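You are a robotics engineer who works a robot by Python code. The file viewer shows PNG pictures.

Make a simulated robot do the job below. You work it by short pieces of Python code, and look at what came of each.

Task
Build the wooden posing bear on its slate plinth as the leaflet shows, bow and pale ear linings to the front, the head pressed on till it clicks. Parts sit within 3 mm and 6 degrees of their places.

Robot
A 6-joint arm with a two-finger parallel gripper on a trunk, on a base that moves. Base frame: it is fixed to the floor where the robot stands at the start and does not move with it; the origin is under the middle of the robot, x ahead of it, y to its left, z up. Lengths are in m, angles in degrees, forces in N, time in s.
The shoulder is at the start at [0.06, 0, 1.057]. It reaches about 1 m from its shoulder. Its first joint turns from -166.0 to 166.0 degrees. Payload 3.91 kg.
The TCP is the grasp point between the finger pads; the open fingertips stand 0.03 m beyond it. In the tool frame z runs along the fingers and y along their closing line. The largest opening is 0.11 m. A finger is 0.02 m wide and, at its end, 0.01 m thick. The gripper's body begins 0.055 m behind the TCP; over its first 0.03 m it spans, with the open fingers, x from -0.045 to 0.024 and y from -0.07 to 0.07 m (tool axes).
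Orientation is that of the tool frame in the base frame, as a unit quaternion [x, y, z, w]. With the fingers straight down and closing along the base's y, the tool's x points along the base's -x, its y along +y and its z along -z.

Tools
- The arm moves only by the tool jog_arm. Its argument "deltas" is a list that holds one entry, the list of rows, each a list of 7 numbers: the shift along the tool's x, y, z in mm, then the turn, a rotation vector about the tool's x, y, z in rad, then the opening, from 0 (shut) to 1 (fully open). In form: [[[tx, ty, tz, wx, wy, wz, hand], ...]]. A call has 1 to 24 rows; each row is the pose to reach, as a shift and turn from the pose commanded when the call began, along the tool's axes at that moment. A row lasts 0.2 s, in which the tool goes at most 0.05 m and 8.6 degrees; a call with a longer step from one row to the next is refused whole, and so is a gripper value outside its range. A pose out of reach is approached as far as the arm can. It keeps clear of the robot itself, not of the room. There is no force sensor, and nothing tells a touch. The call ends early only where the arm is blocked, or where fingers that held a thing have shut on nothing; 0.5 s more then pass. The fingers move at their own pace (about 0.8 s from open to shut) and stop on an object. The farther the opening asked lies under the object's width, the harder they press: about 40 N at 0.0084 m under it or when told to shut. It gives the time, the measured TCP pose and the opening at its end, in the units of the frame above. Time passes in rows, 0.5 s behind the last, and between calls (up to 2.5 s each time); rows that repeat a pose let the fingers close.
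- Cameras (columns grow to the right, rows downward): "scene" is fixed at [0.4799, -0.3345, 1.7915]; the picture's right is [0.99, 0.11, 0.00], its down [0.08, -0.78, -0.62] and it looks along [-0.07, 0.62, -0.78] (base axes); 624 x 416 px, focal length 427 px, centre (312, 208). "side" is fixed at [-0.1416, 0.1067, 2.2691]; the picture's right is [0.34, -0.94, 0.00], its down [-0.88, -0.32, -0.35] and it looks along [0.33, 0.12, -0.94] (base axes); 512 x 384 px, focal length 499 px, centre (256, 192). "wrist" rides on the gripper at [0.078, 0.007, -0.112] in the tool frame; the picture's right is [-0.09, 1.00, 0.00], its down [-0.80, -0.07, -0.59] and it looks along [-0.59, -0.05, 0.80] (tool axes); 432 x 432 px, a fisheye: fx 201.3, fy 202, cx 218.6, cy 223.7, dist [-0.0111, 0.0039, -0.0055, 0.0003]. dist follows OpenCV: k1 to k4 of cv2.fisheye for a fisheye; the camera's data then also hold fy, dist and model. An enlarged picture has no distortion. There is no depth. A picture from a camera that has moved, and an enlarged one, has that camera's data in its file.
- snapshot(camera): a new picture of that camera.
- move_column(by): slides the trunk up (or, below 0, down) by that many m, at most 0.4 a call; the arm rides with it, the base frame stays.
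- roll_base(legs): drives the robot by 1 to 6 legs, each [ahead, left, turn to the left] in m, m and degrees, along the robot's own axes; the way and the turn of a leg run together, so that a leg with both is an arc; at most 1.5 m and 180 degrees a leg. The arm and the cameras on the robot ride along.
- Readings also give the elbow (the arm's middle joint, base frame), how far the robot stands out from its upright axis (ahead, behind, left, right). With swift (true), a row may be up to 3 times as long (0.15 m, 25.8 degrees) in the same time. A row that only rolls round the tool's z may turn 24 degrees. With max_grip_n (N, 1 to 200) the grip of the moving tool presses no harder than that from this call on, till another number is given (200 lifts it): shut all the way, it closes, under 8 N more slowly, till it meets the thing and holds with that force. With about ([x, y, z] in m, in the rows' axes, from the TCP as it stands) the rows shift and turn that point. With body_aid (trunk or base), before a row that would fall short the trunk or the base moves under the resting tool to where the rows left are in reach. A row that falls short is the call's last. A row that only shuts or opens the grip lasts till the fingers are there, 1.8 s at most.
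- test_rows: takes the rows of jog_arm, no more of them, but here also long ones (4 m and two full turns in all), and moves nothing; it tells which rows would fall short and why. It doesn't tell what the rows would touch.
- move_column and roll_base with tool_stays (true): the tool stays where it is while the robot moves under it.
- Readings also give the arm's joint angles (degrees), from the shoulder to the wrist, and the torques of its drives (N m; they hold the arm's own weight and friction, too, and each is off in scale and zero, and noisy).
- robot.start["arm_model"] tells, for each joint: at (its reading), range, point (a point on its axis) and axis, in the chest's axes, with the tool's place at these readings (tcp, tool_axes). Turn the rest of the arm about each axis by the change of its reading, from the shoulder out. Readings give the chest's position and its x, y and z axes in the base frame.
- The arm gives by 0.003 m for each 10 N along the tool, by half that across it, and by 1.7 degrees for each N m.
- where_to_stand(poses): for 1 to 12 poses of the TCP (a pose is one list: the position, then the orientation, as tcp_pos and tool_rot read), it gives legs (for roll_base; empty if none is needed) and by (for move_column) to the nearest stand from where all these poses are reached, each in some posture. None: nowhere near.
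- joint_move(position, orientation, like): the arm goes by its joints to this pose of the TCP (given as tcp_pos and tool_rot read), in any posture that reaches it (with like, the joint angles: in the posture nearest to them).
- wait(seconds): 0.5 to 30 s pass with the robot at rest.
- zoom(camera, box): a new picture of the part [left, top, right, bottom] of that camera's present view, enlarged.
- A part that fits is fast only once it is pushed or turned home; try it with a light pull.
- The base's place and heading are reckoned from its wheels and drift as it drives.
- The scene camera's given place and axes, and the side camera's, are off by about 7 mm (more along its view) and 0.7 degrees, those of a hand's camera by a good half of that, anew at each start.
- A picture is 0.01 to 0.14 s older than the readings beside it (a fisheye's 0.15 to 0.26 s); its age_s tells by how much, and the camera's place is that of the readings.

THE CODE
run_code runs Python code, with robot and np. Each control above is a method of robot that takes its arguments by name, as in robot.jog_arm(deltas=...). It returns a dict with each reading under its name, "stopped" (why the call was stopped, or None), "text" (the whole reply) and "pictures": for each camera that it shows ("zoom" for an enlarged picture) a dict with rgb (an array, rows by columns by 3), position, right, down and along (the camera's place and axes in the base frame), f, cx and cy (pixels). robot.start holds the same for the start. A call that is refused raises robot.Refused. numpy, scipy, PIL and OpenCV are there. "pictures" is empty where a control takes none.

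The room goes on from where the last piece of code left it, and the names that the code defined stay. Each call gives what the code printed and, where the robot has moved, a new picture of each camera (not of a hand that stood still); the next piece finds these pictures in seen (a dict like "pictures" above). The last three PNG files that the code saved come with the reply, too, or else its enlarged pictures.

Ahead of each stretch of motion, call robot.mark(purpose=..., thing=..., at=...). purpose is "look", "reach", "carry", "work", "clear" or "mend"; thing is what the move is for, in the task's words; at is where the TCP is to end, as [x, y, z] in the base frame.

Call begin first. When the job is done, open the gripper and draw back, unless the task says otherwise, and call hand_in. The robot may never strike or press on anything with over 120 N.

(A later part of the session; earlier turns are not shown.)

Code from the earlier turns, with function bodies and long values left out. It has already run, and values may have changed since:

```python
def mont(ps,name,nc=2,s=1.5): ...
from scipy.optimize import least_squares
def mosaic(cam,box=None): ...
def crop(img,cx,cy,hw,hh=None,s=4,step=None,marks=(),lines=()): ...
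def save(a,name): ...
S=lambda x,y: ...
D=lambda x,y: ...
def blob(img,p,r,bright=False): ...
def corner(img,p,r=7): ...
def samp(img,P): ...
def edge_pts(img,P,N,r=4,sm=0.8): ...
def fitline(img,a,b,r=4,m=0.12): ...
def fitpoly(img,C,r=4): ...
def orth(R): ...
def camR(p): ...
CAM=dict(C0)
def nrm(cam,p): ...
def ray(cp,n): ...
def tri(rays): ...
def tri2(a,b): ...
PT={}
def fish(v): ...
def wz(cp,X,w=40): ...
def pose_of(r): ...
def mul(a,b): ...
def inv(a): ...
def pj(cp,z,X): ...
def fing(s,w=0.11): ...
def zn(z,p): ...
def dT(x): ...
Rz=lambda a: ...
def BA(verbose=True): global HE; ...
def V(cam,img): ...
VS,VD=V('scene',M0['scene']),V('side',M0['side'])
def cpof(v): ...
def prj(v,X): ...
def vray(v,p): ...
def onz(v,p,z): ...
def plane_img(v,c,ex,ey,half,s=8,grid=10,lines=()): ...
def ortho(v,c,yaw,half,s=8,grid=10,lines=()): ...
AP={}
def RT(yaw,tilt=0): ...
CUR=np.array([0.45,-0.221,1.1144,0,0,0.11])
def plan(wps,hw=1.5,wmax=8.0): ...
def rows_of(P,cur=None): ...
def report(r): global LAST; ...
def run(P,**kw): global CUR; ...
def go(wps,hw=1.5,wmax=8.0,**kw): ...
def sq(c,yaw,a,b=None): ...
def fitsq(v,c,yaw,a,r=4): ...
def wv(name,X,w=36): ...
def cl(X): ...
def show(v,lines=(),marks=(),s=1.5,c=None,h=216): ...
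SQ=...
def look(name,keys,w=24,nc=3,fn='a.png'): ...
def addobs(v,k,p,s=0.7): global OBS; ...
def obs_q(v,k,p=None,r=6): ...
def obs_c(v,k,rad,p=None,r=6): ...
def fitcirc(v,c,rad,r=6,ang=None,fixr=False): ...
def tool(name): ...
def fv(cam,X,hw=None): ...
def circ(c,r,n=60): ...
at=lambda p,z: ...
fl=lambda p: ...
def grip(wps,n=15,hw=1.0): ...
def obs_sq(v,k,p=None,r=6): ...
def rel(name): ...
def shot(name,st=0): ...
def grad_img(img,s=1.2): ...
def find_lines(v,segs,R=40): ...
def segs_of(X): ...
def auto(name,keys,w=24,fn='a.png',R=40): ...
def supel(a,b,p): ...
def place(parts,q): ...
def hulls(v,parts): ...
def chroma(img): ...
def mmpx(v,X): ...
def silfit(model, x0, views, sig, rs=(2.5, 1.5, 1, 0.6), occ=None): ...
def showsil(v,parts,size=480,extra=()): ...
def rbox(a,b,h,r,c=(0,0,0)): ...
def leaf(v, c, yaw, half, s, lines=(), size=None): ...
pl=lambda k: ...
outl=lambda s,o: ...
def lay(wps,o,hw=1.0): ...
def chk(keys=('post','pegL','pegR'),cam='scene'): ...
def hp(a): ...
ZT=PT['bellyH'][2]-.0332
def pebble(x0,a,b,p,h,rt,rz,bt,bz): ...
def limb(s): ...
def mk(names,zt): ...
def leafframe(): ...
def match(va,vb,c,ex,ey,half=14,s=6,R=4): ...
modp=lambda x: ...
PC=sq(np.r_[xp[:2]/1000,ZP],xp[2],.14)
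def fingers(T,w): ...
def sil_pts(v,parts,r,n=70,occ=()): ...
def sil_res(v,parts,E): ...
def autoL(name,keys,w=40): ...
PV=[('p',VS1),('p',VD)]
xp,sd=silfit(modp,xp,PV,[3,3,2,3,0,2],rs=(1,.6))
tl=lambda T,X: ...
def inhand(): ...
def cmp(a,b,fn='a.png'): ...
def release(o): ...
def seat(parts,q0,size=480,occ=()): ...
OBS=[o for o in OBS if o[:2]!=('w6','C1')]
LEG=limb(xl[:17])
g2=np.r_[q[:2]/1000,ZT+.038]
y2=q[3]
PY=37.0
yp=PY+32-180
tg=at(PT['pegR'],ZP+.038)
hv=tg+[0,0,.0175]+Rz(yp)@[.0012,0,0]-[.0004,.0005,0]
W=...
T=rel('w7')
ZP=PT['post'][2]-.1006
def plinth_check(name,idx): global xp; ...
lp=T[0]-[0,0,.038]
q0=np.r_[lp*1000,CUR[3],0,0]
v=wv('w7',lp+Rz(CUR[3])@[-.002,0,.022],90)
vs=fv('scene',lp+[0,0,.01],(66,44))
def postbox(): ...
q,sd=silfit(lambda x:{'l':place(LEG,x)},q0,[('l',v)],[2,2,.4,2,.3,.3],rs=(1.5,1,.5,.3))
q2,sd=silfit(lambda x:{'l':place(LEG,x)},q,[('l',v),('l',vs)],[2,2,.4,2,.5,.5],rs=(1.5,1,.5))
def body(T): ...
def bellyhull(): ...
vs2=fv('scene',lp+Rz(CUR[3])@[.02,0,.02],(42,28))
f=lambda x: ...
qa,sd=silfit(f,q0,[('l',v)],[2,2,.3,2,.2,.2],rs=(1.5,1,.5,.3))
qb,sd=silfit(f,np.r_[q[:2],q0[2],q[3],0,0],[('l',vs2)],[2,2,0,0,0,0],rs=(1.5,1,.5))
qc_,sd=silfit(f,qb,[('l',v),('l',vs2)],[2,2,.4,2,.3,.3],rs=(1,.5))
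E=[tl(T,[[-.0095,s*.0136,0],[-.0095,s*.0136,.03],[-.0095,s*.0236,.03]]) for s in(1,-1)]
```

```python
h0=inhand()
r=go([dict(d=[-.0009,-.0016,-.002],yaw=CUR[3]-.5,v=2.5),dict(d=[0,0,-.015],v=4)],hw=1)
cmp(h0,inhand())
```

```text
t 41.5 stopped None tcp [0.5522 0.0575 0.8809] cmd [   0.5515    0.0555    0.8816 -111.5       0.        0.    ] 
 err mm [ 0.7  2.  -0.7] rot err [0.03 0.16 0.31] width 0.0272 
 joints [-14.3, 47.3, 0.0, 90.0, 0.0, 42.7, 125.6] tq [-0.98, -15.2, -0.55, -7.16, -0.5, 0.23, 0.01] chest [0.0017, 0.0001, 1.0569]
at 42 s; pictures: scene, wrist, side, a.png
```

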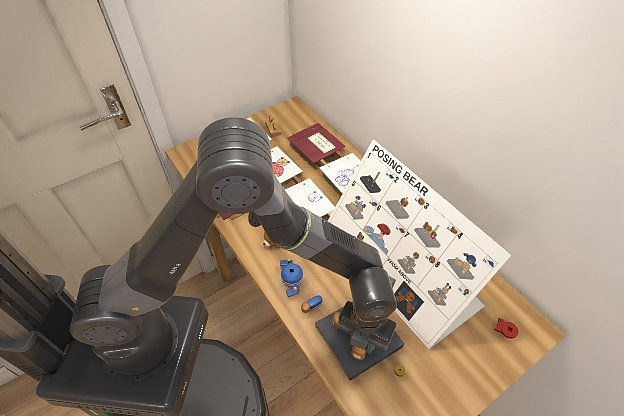

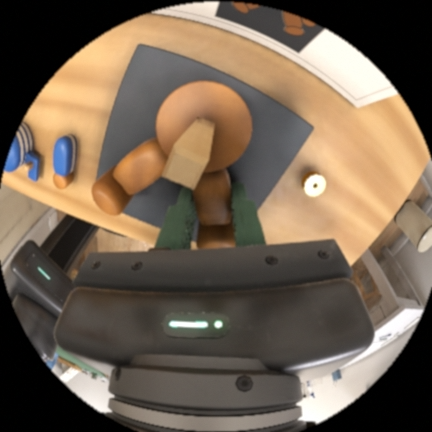

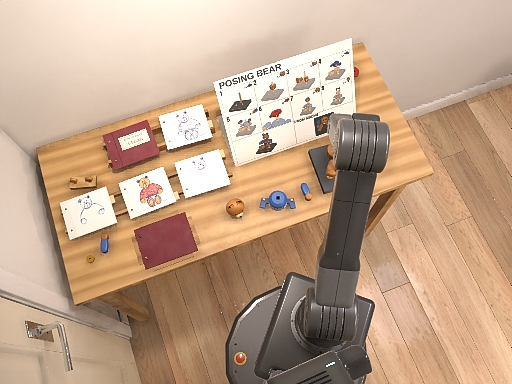

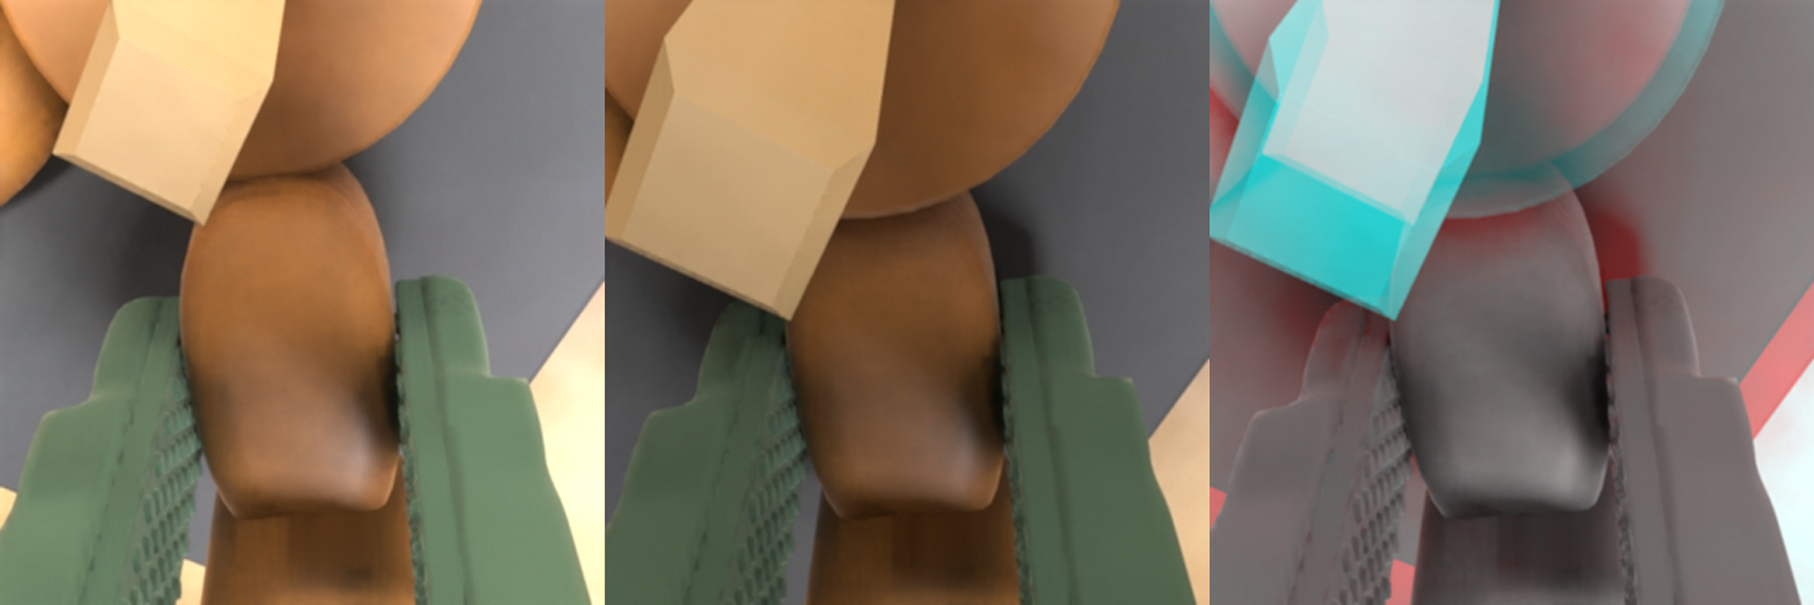

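```python
robot.mark(purpose='clear',thing='second leg of the bear',at=fl(CUR[:3]+[0,0,.08]))
r=release(.044)
Ch=PT['chestH']; gc=at(Ch,ZT+.039); yc=19.0-90
robot.mark(purpose='reach',thing='chest of the bear',at=fl(gc))
r=go([dict(d=[0,0,.07],v=32),dict(p=at(CUR[:3]*.8+gc*.2,.985),yaw=-103,o=.055),dict(p=at(gc*.9+CUR[:3]*.1,.96),yaw=yc-4,o=.076),dict(p=gc+[0,0,.07],yaw=yc,v=30),dict(p=gc+[0,0,.042],v=20)])
shot('w8'); chk(['post'])
qR,ims=seat(LEG,np.r_[at(PT['pegR'],ZP)*1000,249.0]); mont(ims,'b.png',s=1)
auto('w8',['chestH','cpL','cpR'],w=30); BA(); T=rel('w8')
```

```text
t 42.6 stopped None tcp [0.5518 0.057  0.8806] cmd [   0.5515    0.0555    0.8816 -111.5       0.        0.044 ] 
 err mm [ 0.3  1.5 -1. ] rot err [-0.13  0.19  0.31] width 0.0444 
 joints [-14.3, 47.3, 0.0, 90.0, 0.0, 42.7, 125.5] tq [-0.96, -14.54, -0.31, -7.22, -0.48, 0.03, -0.05] chest [0.0017, 0.0001, 1.0569]
t 46.4 stopped None tcp [0.3681 0.2324 0.8997] cmd [  0.3682   0.2284   0.9006 -71.       0.       0.076 ] 
 err mm [-0.1  4.  -0.9] rot err [-0.16 -0.03 -0.36] width 0.0756 
 joints [-46.8, 36.8, 0.0, 109.0, -0.4, 34.2, 118.4] tq [-0.53, -11.0, -0.3, -6.07, -0.4, -0.01, -0.04] chest [0.0004, 0.0021, 1.0571]
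picture pose - cmd [-0.0572  2.7578 -1.2126]
chk post [0.03 0.39 0.  ] 35.4
rms 0.94
seat: off by [ 0.07 -0.04  0.25 -0.58] sd [0.05 0.06 0.14 0.16]
chestH shift [-0.1013 -1.4716  0.    ] yaw 18.9 size 10.60
cpL shift [ 0.002  -1.6059  0.    ] yaw 7.1 size 4.42
cpR shift [-0.1873 -1.3546  0.    ] yaw 29.8 size 4.44
cost 45.47470460361395 dof 159
scene [ 8.86 -1.87  6.23  1.08 -0.49  0.15] [1.36 1.27 1.72 0.06 0.07 0.07]
side [-2.7   0.16 10.68  0.2  -0.2  -0.34] [2.39 2.47 2.69 0.09 0.09 0.07]
HE [ 4.11  0.77  2.85  0.03 -0.16 -0.2 ] [0.21 0.36 0.45 0.07 0.07 0.06]
tip [-0.0002 -0.    ]
w0 [ 1.07  0.05 -0.42 -0.02 -0.    0.01]
w1 [ 0.92  0.14  0.56 -0.01  0.04  0.01]
w2 [ 0.09 -0.58 -0.98  0.01 -0.07  0.04]
w3 [ 0.2   0.06 -0.27 -0.01  0.02  0.  ]
w4 [ 0.36  0.65  0.44  0.   -0.01  0.02]
w5 [ 0.11  0.31  0.84  0.01 -0.   -0.01]
w6 [ 0.37 -1.32 -0.21 -0.    0.01  0.  ]
w7 [ 1.06  1.24  0.31  0.04  0.03 -0.06]
w8 [ 1.24  0.51 -0.4  -0.    0.   -0.02]
stations []
post [0.5729 0.1103 0.9438] [0.0005 0.0004 0.0007]
w8 tool [0.3683 0.2303 0.9008] minus cmd [0.0806 1.8883 0.1541] rot [-0.1364 -0.1343 -0.36  ]
at 46 s; pictures: scene, wrist, side, b.png, a.png
```

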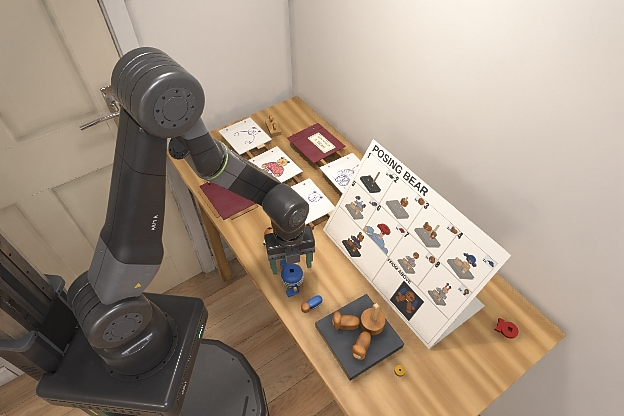

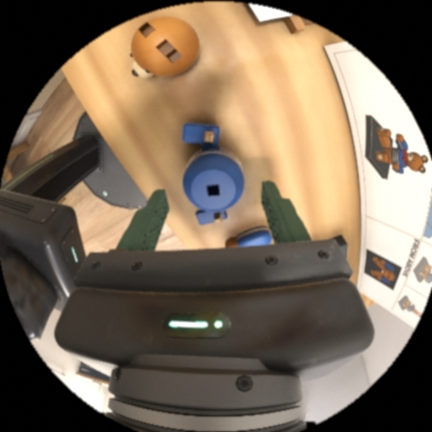

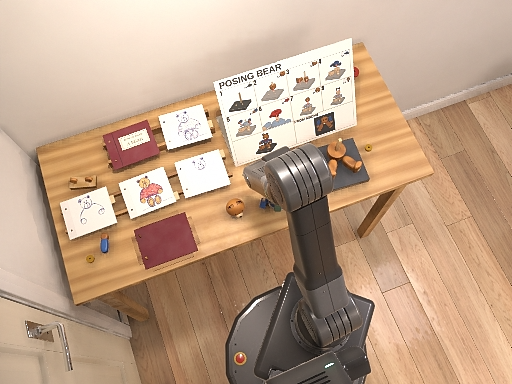

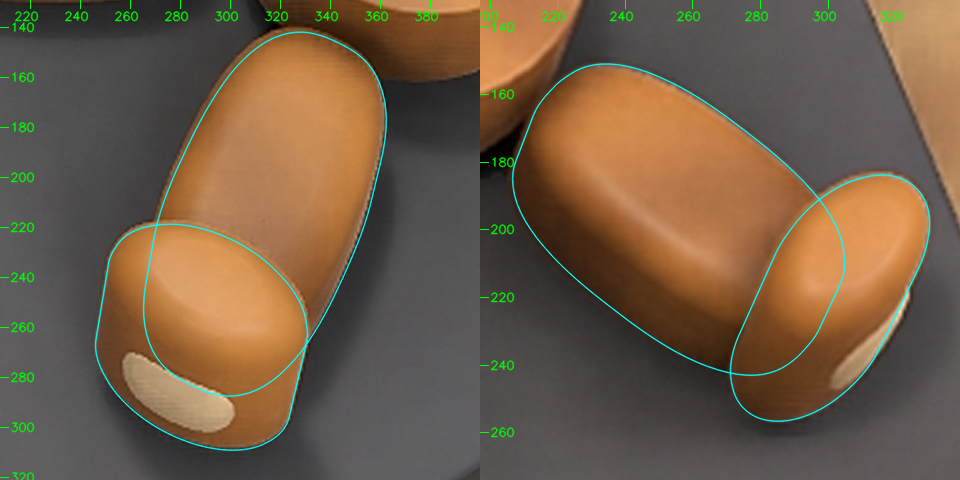

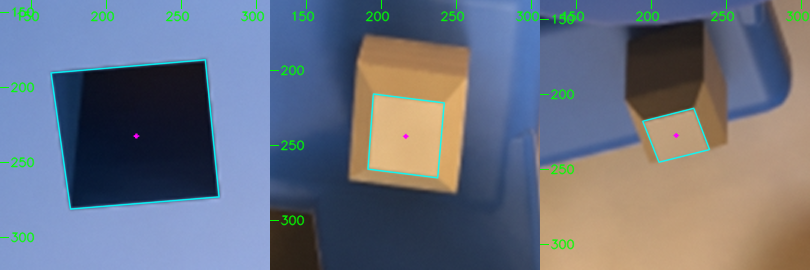

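```python
H8=wv('w8',AP['head']+[0,0,.022],44); H8b=wv('w8',AP['head']+[0,0,.005],66); print(fish((AP['head']-CAM['w8'][0])@CAM['w8'][1]))
Ch=PT['chestH']; Pp=PT['post']; ZP=Pp[2]-.1006; ZT=PT['bellyH'][2]-.0332
CHREL={k:(PT[k]-Ch)@Rz(19.0) for k in('cpL','cpR')}; HC=Ch[2]-ZT; print(CHREL,HC)
off=tool('w8')[0]-CUR[:3]; gc=at(Ch,ZT+.039)
robot.mark(purpose='reach',thing='chest of the bear',at=fl(gc))
r=grip([dict(p=gc-off,yaw=yc+.3,v=18)])
assert 0.052<r['width']<0.06
tg=at(Pp,ZP+.0332+.039); hv=at(Pp,Pp[2]+.008+.039)-[.0008,.001,0]
robot.mark(purpose='carry',thing='chest of the bear',at=fl(tg))
r=go([dict(d=[0,0,.04],v=28),dict(p=at(gc*.55+tg*.45,hv[2]+.016),yaw=-63),dict(p=hv+[0,0,.015],yaw=PY-90,v=36),dict(p=hv,v=12)])
shot('w9')
mont([show(H8),show(H8b)],'a.png',s=1)
```

```text
[[164.0636  45.531 ]]
{'cpL': array([ 0.    ,  0.0423, -0.0139]), 'cpR': array([ 0.    , -0.0423, -0.0138])} 0.03904148595608714
t 49.9 stopped None tcp [0.3685 0.2277 0.8569] cmd [  0.3681   0.2262   0.8587 -70.7      0.       0.    ] 
 err mm [ 0.4  1.5 -1.8] rot err [-0.09  0.07 -0.08] width 0.056 
 joints [-46.3, 42.8, 0.0, 109.7, -0.2, 27.5, 117.1] tq [-1.32, -11.66, -0.34, -3.82, -0.48, -0.1, 0.05] chest [0.0004, 0.0022, 1.0571]
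t 53.3 stopped None tcp [0.5699 0.1114 0.9904] cmd [  0.5721   0.1093   0.9908 -53.       0.       0.    ] 
 err mm [-2.2  2.1 -0.4] rot err [-0.1   0.31  0.02] width 0.056 
 joints [-19.4, 39.2, 0.0, 81.3, 0.0, 59.7, 72.3] tq [-1.16, -14.66, -0.26, -10.55, -0.73, 0.03, 0.05] chest [0.0016, 0.0005, 1.0568]
picture pose - cmd [-2.8231  1.2679 -1.2186]
at 53 s; pictures: scene, wrist, side, a.png
```

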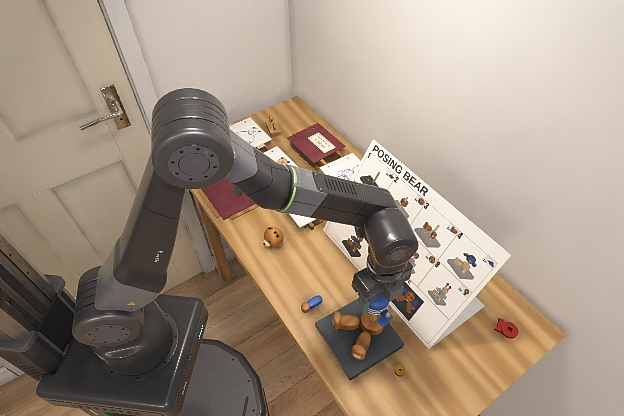

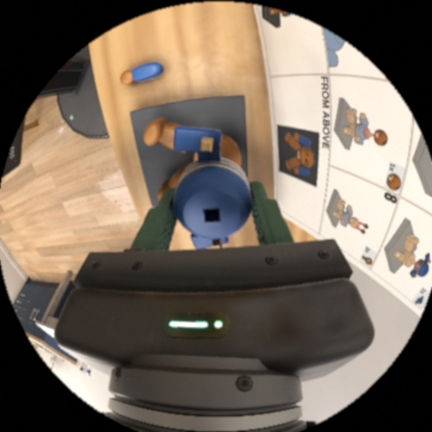

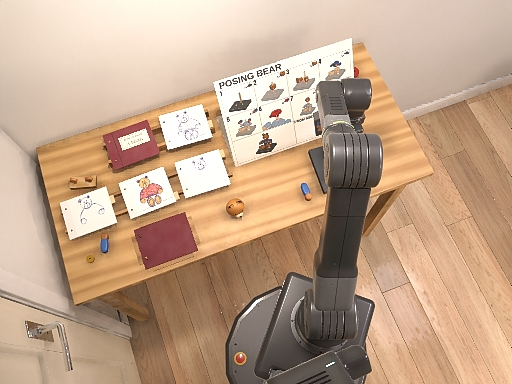

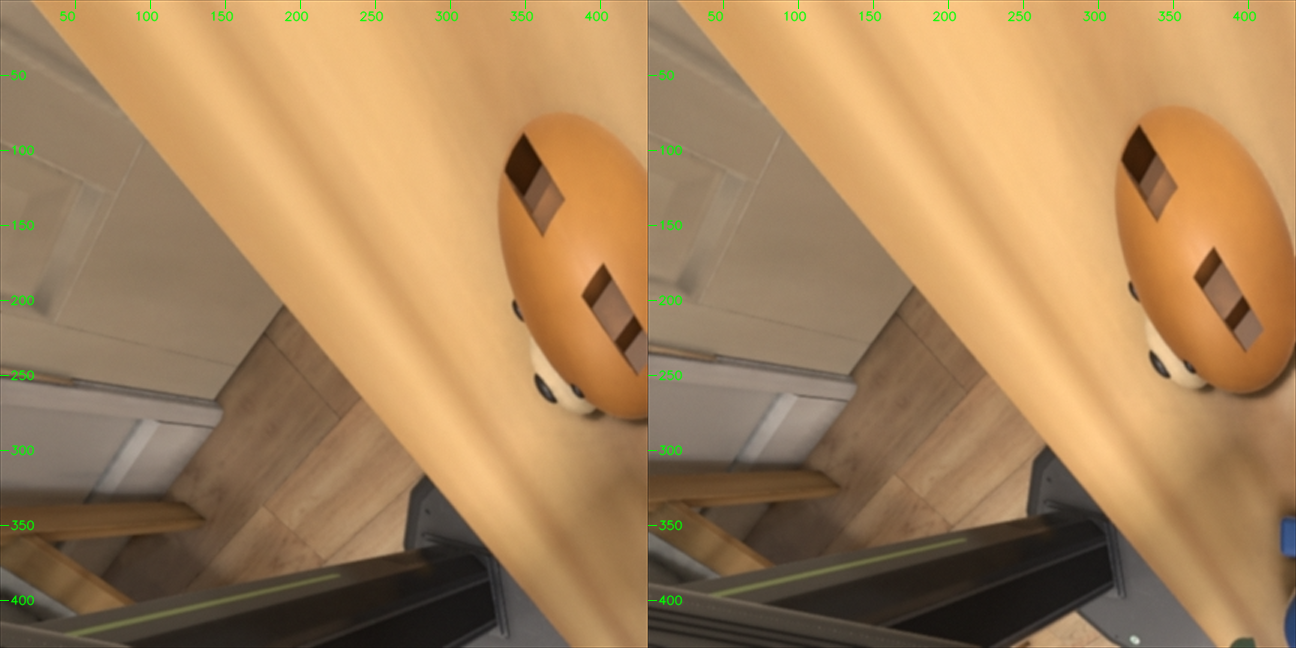

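```python
auto('w9',['qTL','qTR','qBR','qBL'],fn='b.png'); autoL('w9',['L8','L7']); BA(False); T=rel('w9'); ZP=PT['post'][2]-.1006
plinth_check('w9',[0,1])
hc=tl(T,[0,0,0])
for k,kk,y,a in(('h9',None,0,.0106),('l9','cpL',-12,.0045),('r9','cpR',12,.0045)):
    PT[k]=hc+(Rz(PY)@CHREL[kk] if kk else 0); SQ[k]=(PY+y,a)
Z=auto('w9',['h9','l9'],w=30,fn='c.png')
vs=fv('scene',hc-[0,0,.03],(66,44))
mont([show(vs,[cl(sq(PT[k],*SQ[k])) for k in('h9','l9','r9')],c=hc-[0,0,.03],s=2),show(wv('w9',hc-[0,0,.005],120),[cl(sq(PT[k],*SQ[k])) for k in('h9','l9','r9')],s=2)],'a.png',s=1)
```

```text
qTL [-0.2196  0.0546]
qTR [-0.1253  0.0954]
qBR [-0.1503 -0.186 ]
qBL [-0.4311 -0.1496]
L8 0.98 [-0.05 -0.56 -0.7 ]
L7 0.97 [-0.1  -0.42 -0.6 ]
w9 tool [0.5711 0.1091 0.9904] minus cmd [-0.918  -0.1783 -0.4236] rot [-0.0421  0.2709  0.0625]
rms 0.81
rms 0.35
plinth in wrist [0.003  0.4884 0.0495 0.     1.2854 0.    ]
h9 shift [-0.8967  0.6631  0.    ] yaw 36.6 size 10.69
l9 shift [-0.8772  1.0718  0.    ] yaw 24.9 size 4.45
at 53 s; pictures: b.png, c.png, a.png
```

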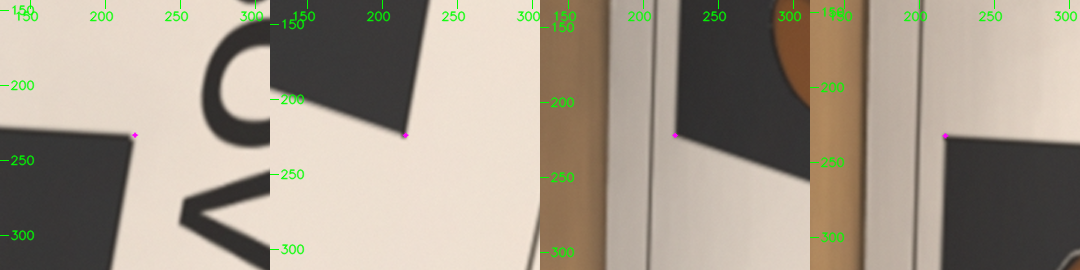

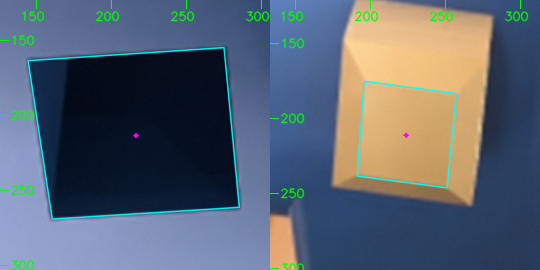

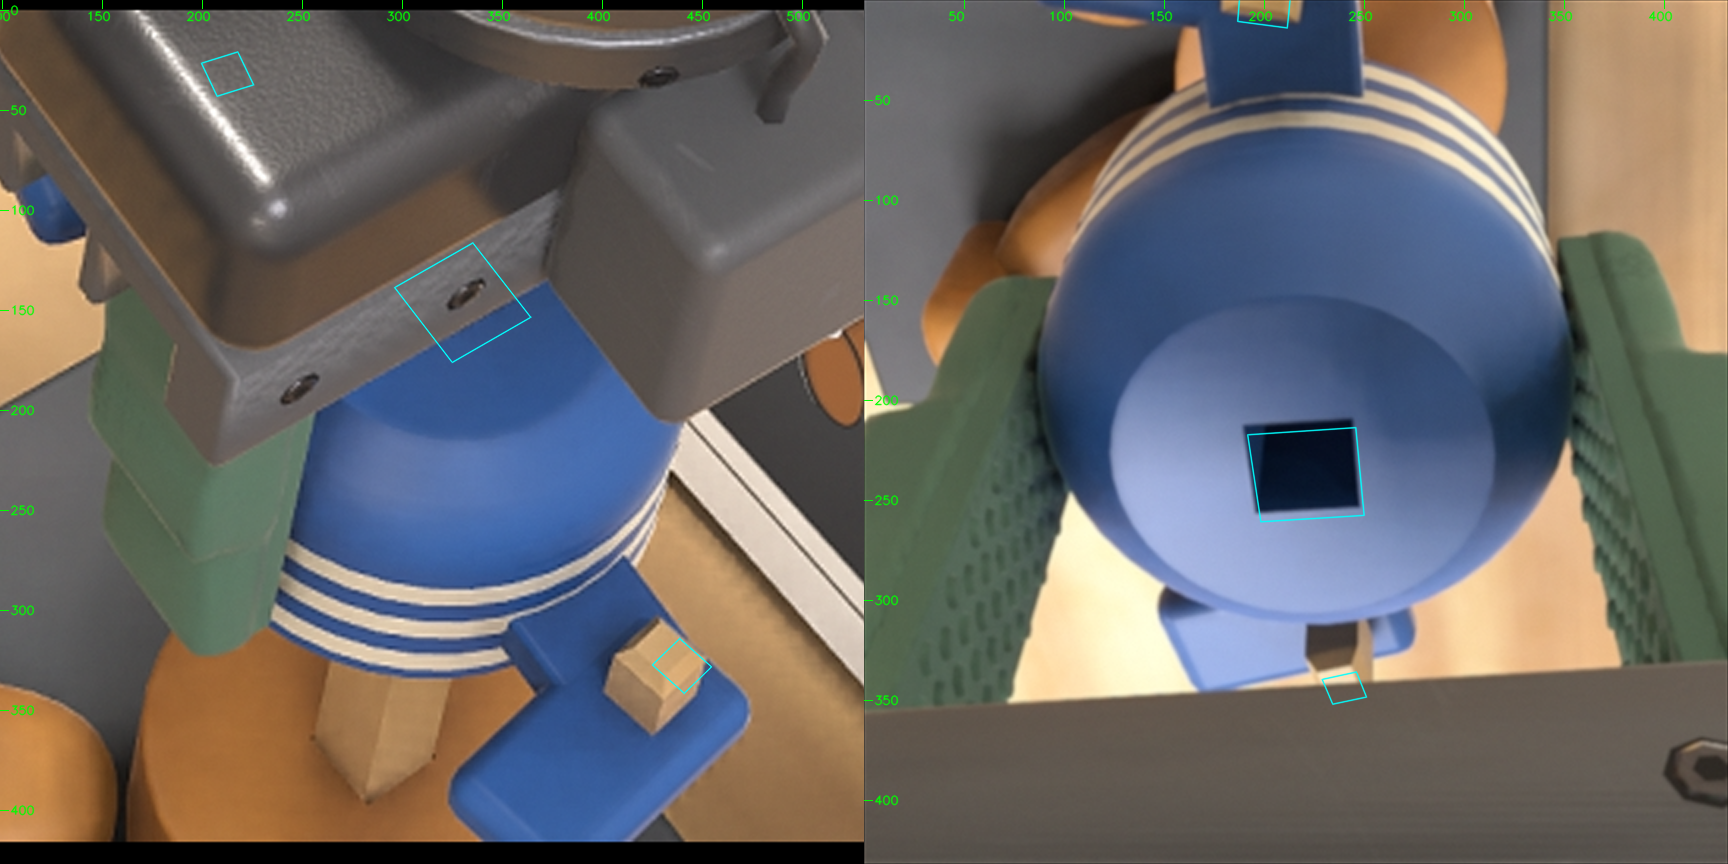

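```python
vr=fv('scene',PT['r9'],(33,22)); c=onz(vs,(431,329),PT['r9'][2]); obs_sq(vr,'r9',prj(vr,c)[0],3)
ob=[o for o in OBS if o[1] in('h9','l9','r9')]; OBS=[o for o in OBS if o[1] not in('h9','l9','r9')]
MP={'h9':np.array([0,0,HC]),'l9':CHREL['cpL']+[0,0,HC],'r9':CHREL['cpR']+[0,0,HC]}
def rigid(ob,MP,x0,sig):
    x0=np.array(x0,float)
    def res(x):
        r=[]
        for vk,k,n,s in ob: X=place([MP[k][None]],x)[0][0]; q=(X-CAM[vk][0])@CAM[vk][1]; r+=list((q[:2]/q[2]-n)*q[2]/(.00015 if vk in('scene','side') else .00006))
        return np.r_[r,(x-x0)/sig]
    s=least_squares(res,x0); print('res',s.fun.round(1),'sd',np.sqrt(np.diag(np.linalg.inv(s.jac.T@s.jac))).round(2)); return s.x
x=rigid(ob,MP,np.r_[(hc-[0,0,HC])*1000,PY,0,0],np.array([3,3,.7,2,.4,.4])); print(x,'bottom - post top',x[:3]-PT['post']*1000)
print('scene only',(onz(vr,ob[-1][2]*vr['f']+[vr['cx'],vr['cy']],PT['r9'][2])-Rz(36.7)@CHREL['cpR']-PT['post'])*1000)
```

```text
r9 shift [-2.2001 -0.303   0.    ] yaw 49.7 size 4.28
res [-1.7 -1.8  0.9  1.9  1.1 -2.3 -0.7  0.3  0.1 -0.5  2.3  2.5] sd [0.17 0.27 0.15 0.11 0.35 0.32]
[569.154  110.0016 951.3828  36.0787   0.9381   0.9864] bottom - post top [-3.7571 -0.3569  7.6104]
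scene only [-3.7958 -1.4021 46.5816]
at 53 s; pictures: 332_zoom.png
```

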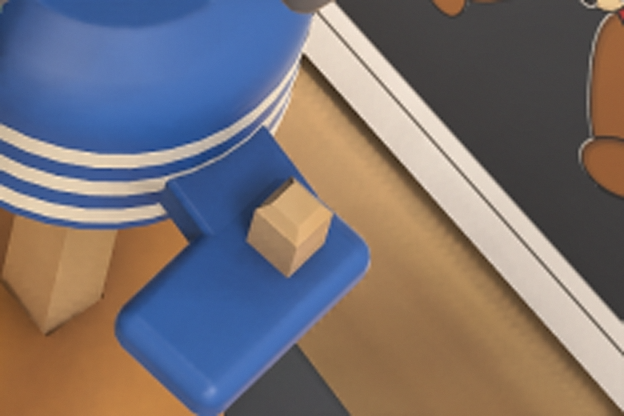

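```python
def curvefit(model,x0,sig,rs=(1,.6,.4),wt=None):
    # model(x) -> list of (view, points3d polyline)
    x=np.array(x0,float); x0=x.copy(); sig=np.array(sig,float); fr=sig>0
    def full(y): z=x0.copy(); z[fr]=y; return z
    for r in rs:
        E=[]
        for v,X in model(x):
            P=prj(v,X); Tn=np.gradient(P,axis=0); N=np.stack([Tn[:,1],-Tn[:,0]],1); N/=np.linalg.norm(N,axis=1)[:,None]; m=mmpx(v,X.mean(0))
            Q,g,d=edge_pts(v['rgb'],P,N,max(1.5,r/m)); H_,W_=v['rgb'].shape[:2]; ok=(P[:,0]>3)&(P[:,1]>3)&(P[:,0]<W_-3)&(P[:,1]<H_-3)
            E.append((Q,N,ok/np.hypot(.6,.06/m)))
        def res(y):
            e=np.concatenate([((Q-prj(v,X))*N).sum(1)*k for (v,X),(Q,N,k) in zip(model(full(y)),E)])
            return np.r_[np.sign(e)*np.sqrt(np.log1p(e**2)),(y-x0[fr])/sig[fr]]
        s=least_squares(res,x[fr],jac=lambda y:(lambda r0:np.stack([(res(y+0.005*e)-r0)/0.005 for e in np.eye(len(y))],1))(res(y)),max_nfev=20); x=full(s.x)
    sd=np.zeros(len(x)); sd[fr]=np.sqrt(np.diag(np.linalg.inv(s.jac.T@s.jac))); print('rms',np.sqrt(np.mean(s.fun**2)).round(2)); return x,sd
def arc(r,z,a0,a1,n=24): a=np.radians(np.linspace(a0,a1,n)); return np.stack([r*np.cos(a),r*np.sin(a),z+0*a],1)/1000
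def seg(a,b,n=8,m=.15): u=np.linspace(m,1-m,n)[:,None]; return np.array(a)*(1-u)+np.array(b)*u
def sqs(c,y,a,n=6): return [seg(p,q,n) for p,q in segs_of(sq(c,y,a))]
# stripe heights from the start picture
zz=np.arange(0,26,.1); Ch=PT['chestH']
for v,a0 in((VS,225),(VD,170)):
    pr=np.array([samp(v['rgb'],prj(v,arc(28.0,z,a0,a0+25)+at(Ch,ZT))[None])[0,:,0].mean() for z in zz]); g=np.gradient(pr)
    print([round(zz[i],1) for i in range(1,len(g)-1) if abs(g[i])>abs(g[i-1]) and abs(g[i])>=abs(g[i+1]) and abs(g[i])>.35*abs(g).max()],fitcirc(v,Ch,.019,3)[1])
vw=wv('w9',hc-[0,0,.008],100); vs=fv('scene',hc-[0,0,.025],(54,36))
c0=hc-[0,0,HC]+[-.0015,0,0]
for v,a0 in((vs,250),(vw,145),(vw,85)):
    pr=np.array([samp(v['rgb'],prj(v,arc(28.0,z,a0,a0+20)+c0)[None])[0,:,0].mean() for z in zz]); g=np.gradient(pr)
    print([round(zz[i],1) for i in range(1,len(g)-1) if abs(g[i])>abs(g[i-1]) and abs(g[i])>=abs(g[i+1]) and abs(g[i])>.35*abs(g).max()])
save(show(vw),'a.png')
```

```text
[np.float64(1.8), np.float64(6.0), np.float64(9.8), np.float64(14.0), np.float64(17.8), np.float64(21.9)] 0.018863057577431893
[np.float64(1.4), np.float64(1.7), np.float64(5.4), np.float64(5.7), np.float64(6.2), np.float64(9.3), np.float64(9.6), np.float64(13.6), np.float64(17.1), np.float64(17.4), np.float64(21.6), np.float64(21.8)] 0.018872675284250334
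[np.float64(4.2), np.float64(6.2), np.float64(10.2), np.float64(14.1), np.float64(18.1), np.float64(22.0)]
[np.float64(0.2), np.float64(4.3), np.float64(4.8), np.float64(8.4), np.float64(12.8), np.float64(16.6), np.float64(21.0)]
[np.float64(1.7), np.float64(2.2), np.float64(2.6), np.float64(5.9), np.float64(6.3), np.float64(10.4), np.float64(10.9), np.float64(14.3), np.float64(14.7), np.float64(18.9), np.float64(19.2)]
at 53 s; pictures: a.png
```

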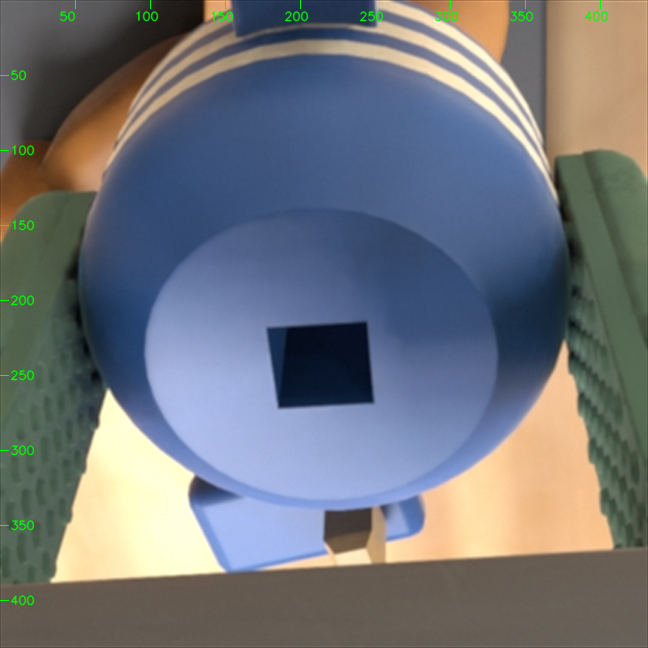

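```python
STR=[1.7,5.9,9.7,13.9,17.7,21.8]
cs=[(vs,arc(28,z,185,235)) for z in STR[1:]]+[(vs,arc(18.87,HC*1000,175,265,40))]+[(vr,X) for X in sqs(MP['r9'],12,.0045)+sqs(MP['r9']-[0,0,.0022],12,.007)[2:4]]
cw=[(vw,arc(18.87,HC*1000,0,350,60))]+[(vw,arc(28,z,a,a+40,14)) for z in STR[3:] for a in(30,110)]+[(Z['h9'],X) for X in sqs(MP['h9'],0,.0106)]+[(Z['l9'],X) for X in sqs(MP['l9'],-12,.0045)]
cm=lambda cv:(lambda x:[(v,place([X],x)[0]) for v,X in cv])
x0=np.r_[570.0,109.5,951.4,36.6,0,0.2]
for nm,cv,sg in(('scene',cs,[3,3,0,2,0,0]),('wrist',cw,[3,3,1,2,1,1]),('both',cs+cw,[3,3,1,2,1,1])):
    x,sd=curvefit(cm(cv),x0,sg,rs=(.7,.5,.3)); print(nm,x,sd.round(2),x[:3]-PT['post']*1000)
mont([show(v,[X for u,X in cm(cs+cw)(x) if u is v]+([np.array([p,p+[0,0,.065]]) for p in sq(at(PT['post'],ZP+.0332),PY,.01)] if v is vs else []),s=2,c=hc-[0,0,.025] if v is vs else None) for v in(vs,vw)],'a.png',s=1)
```

```text
rms 0.93
scene [569.3777 109.2055 951.4     36.6122   0.       0.2   ] [0.03 0.02 0.   0.06 0.   0.  ] [-3.5334 -1.153   7.6276]
rms 0.64
wrist [569.5872 110.7262 952.2609  36.5335   0.7662   0.0752] [0.06 0.06 0.06 0.05 0.09 0.11] [-3.3239  0.3677  8.4884]
rms 1.06
both [568.9482 108.7905 951.0626  35.9042  -0.3934   2.3633] [0.04 0.05 0.03 0.03 0.08 0.09] [-3.9629 -1.568   7.2902]
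at 53 s; pictures: a.png
```

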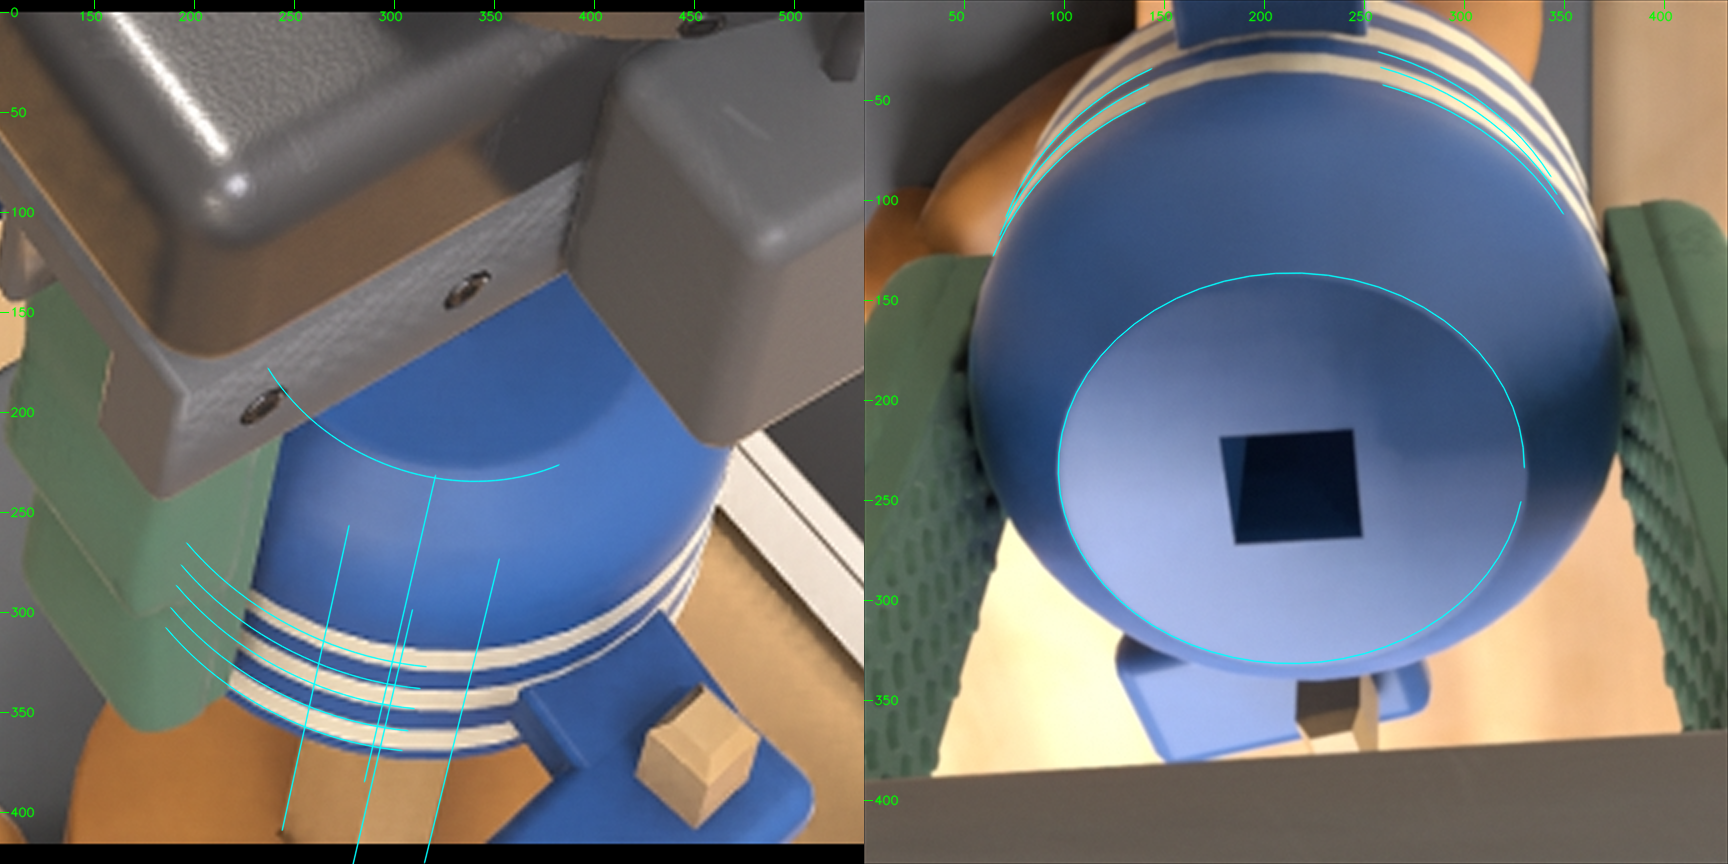

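```python
cs=[(vs,arc(28,z,192,236)) for z in STR]+[(vs,arc(28,z,240,295)) for z in STR[4:]]+[(vs,arc(18.87,HC*1000,188,275,40))]+[(vr,X) for X in sqs(MP['r9'],12,.0045)+sqs(MP['r9']-[0,0,.0022],12,.007)[2:4]]
xw,sd=curvefit(cm(cw),[569.59,110.73,952.26,36.53,.77,.08],[3,3,1,2,1,1],rs=(.3,.2)); print(xw,xw[:3]-PT['post']*1000)
for nm,cv,sg in(('scene',cs,[3,3,0,0,0,0]),('scene+tilt',cs,[3,3,0,1,1,1]),('both',cs+cw,[3,3,1,2,1,1])):
    x,sd=curvefit(cm(cv),xw-[0,.7,0,0,0,0],sg,rs=(.7,.5,.3)); print(nm,x,sd.round(2),x[:3]-PT['post']*1000)
    if nm=='scene': xs=x
mont([show(v,[X for u,X in cm(cs+cw)(x) if u is v],s=2,c=hc-[0,0,.025] if v is vs else None) for v,x in((vs,xs),(vw,xw))],'a.png',s=1)
print(fitsq(vs,at(PT['post'],ZP+.0332),PY,.0104,2))
```

```text
rms 0.63
[569.5745 110.7528 952.2807  36.5303   0.797    0.0673] [-3.3366  0.3943  8.5082]
rms 1.0
scene [569.7173 111.0679 952.2807  36.5303   0.797    0.0673] [0.03 0.01 0.   0.   0.   0.  ] [-3.1938  0.7094  8.5082]
rms 1.04
scene+tilt [570.145  110.8076 952.2807  35.9067   0.2175  -0.0901] [0.14 0.05 0.   0.12 0.17 0.17] [-2.7661  0.4491  8.5082]
rms 0.86
both [569.4115 110.8694 952.6622  36.4069   0.6946   0.1699] [0.04 0.03 0.02 0.04 0.07 0.08] [-3.4996  0.5109  8.8898]
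(array([0.5726, 0.1101, 0.8764]), np.float64(35.64073741501581), np.float64(0.010743216938259416))
at 53 s; pictures: a.png
```

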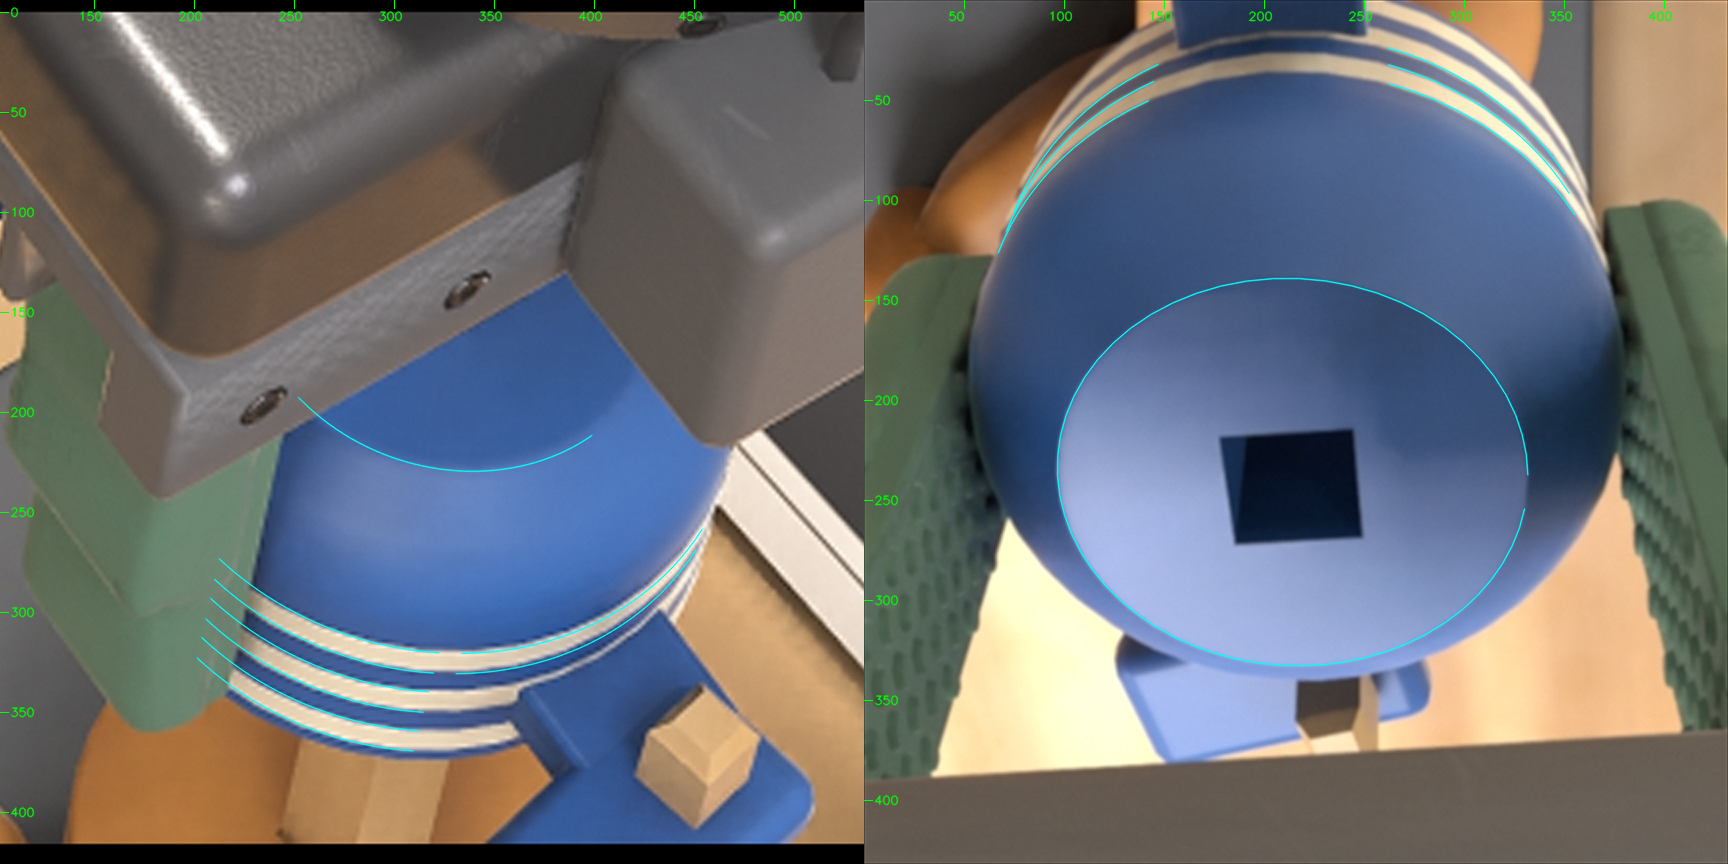

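```python
r=go([dict(d=[.003,-.0002,-.006],yaw=CUR[3]+.5,tilt=-.6,v=5)],hw=1)
vs2=fv('scene',hc-[0,0,.03],(54,36)); vr2=fv('scene',PT['r9']+[.003,0,-.006],(33,22))
cs2=[(vs2 if v is vs else vr2,X) for v,X in cs]
x,sd=curvefit(cm(cs2),np.r_[PT['post']*1000+[0,0,2.5],37,.2,.07],[3,3,0,0,0,0],rs=(.9,.5,.3)); print(x[:3]-PT['post']*1000)
save(show(vs2,[X for u,X in cm(cs2)(x)],s=2,c=hc-[0,0,.03]),'a.png')
```

```text
t 54.4 stopped None tcp [0.5731 0.1129 0.9833] cmd [  0.5751   0.1091   0.9848 -52.5     -0.6      0.    ] 
 err mm [-2.   3.8 -1.5] rot err [-0.19 -0.2   0.04] width 0.056 
 joints [-19.7, 39.8, 0.0, 81.6, -0.8, 58.2, 72.5] tq [-0.41, -14.51, -0.39, -10.32, -0.68, -0.08, -0.05] chest [0.0017, 0.0005, 1.0568]
rms 1.0
[0.1257 1.0233 2.5   ]
at 54 s; pictures: scene, wrist, side, a.png
```

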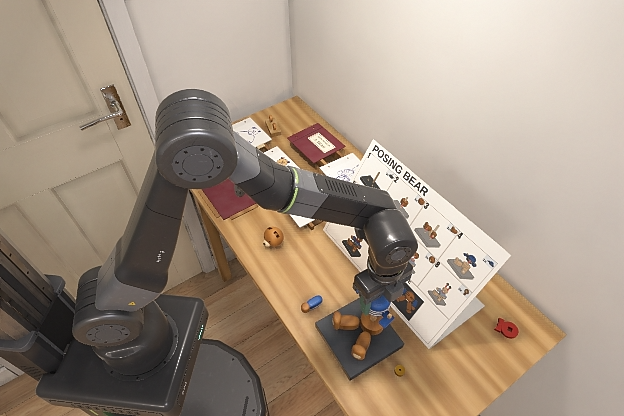

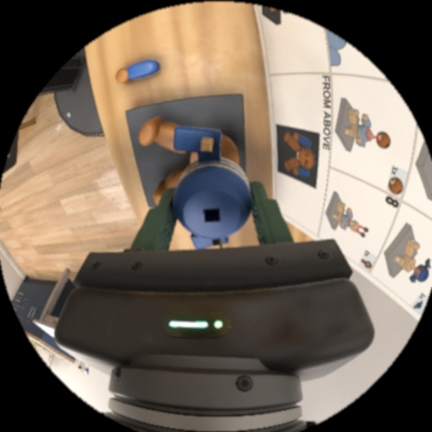

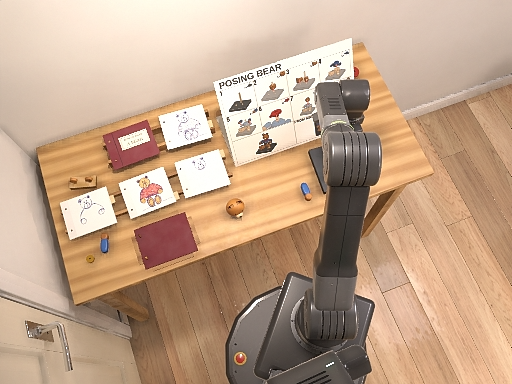

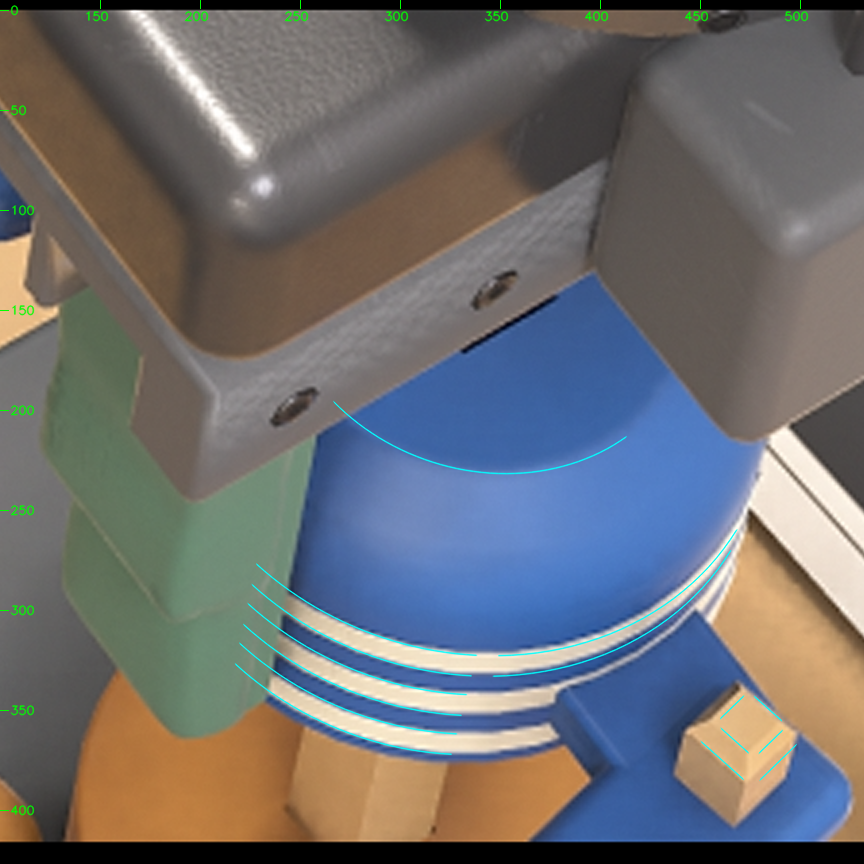

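```python
h0=inhand()
r=go([dict(d=[-.0001,-.0007,-.0015],v=2),dict(d=[0,0,-.0075],v=4),dict(d=[0,0,-.054],v=14),dict(d=[0,0,-.0068],v=5)],hw=1)
cmp(h0,inhand())
```

```text
t 57.5 stopped None tcp [0.5742 0.1098 0.9143] cmd [  0.575    0.1084   0.915  -52.5     -0.6      0.    ] 
 err mm [-0.8  1.4 -0.7] rot err [-0.14  0.16  0.04] width 0.056 
 joints [-19.5, 46.3, 0.0, 83.7, -0.8, 50.0, 72.4] tq [-1.33, -13.67, -0.32, -8.24, -0.38, -0.14, -0.01] chest [0.0015, 0.0004, 1.0568]
at 58 s; pictures: scene, wrist, side, a.png
```

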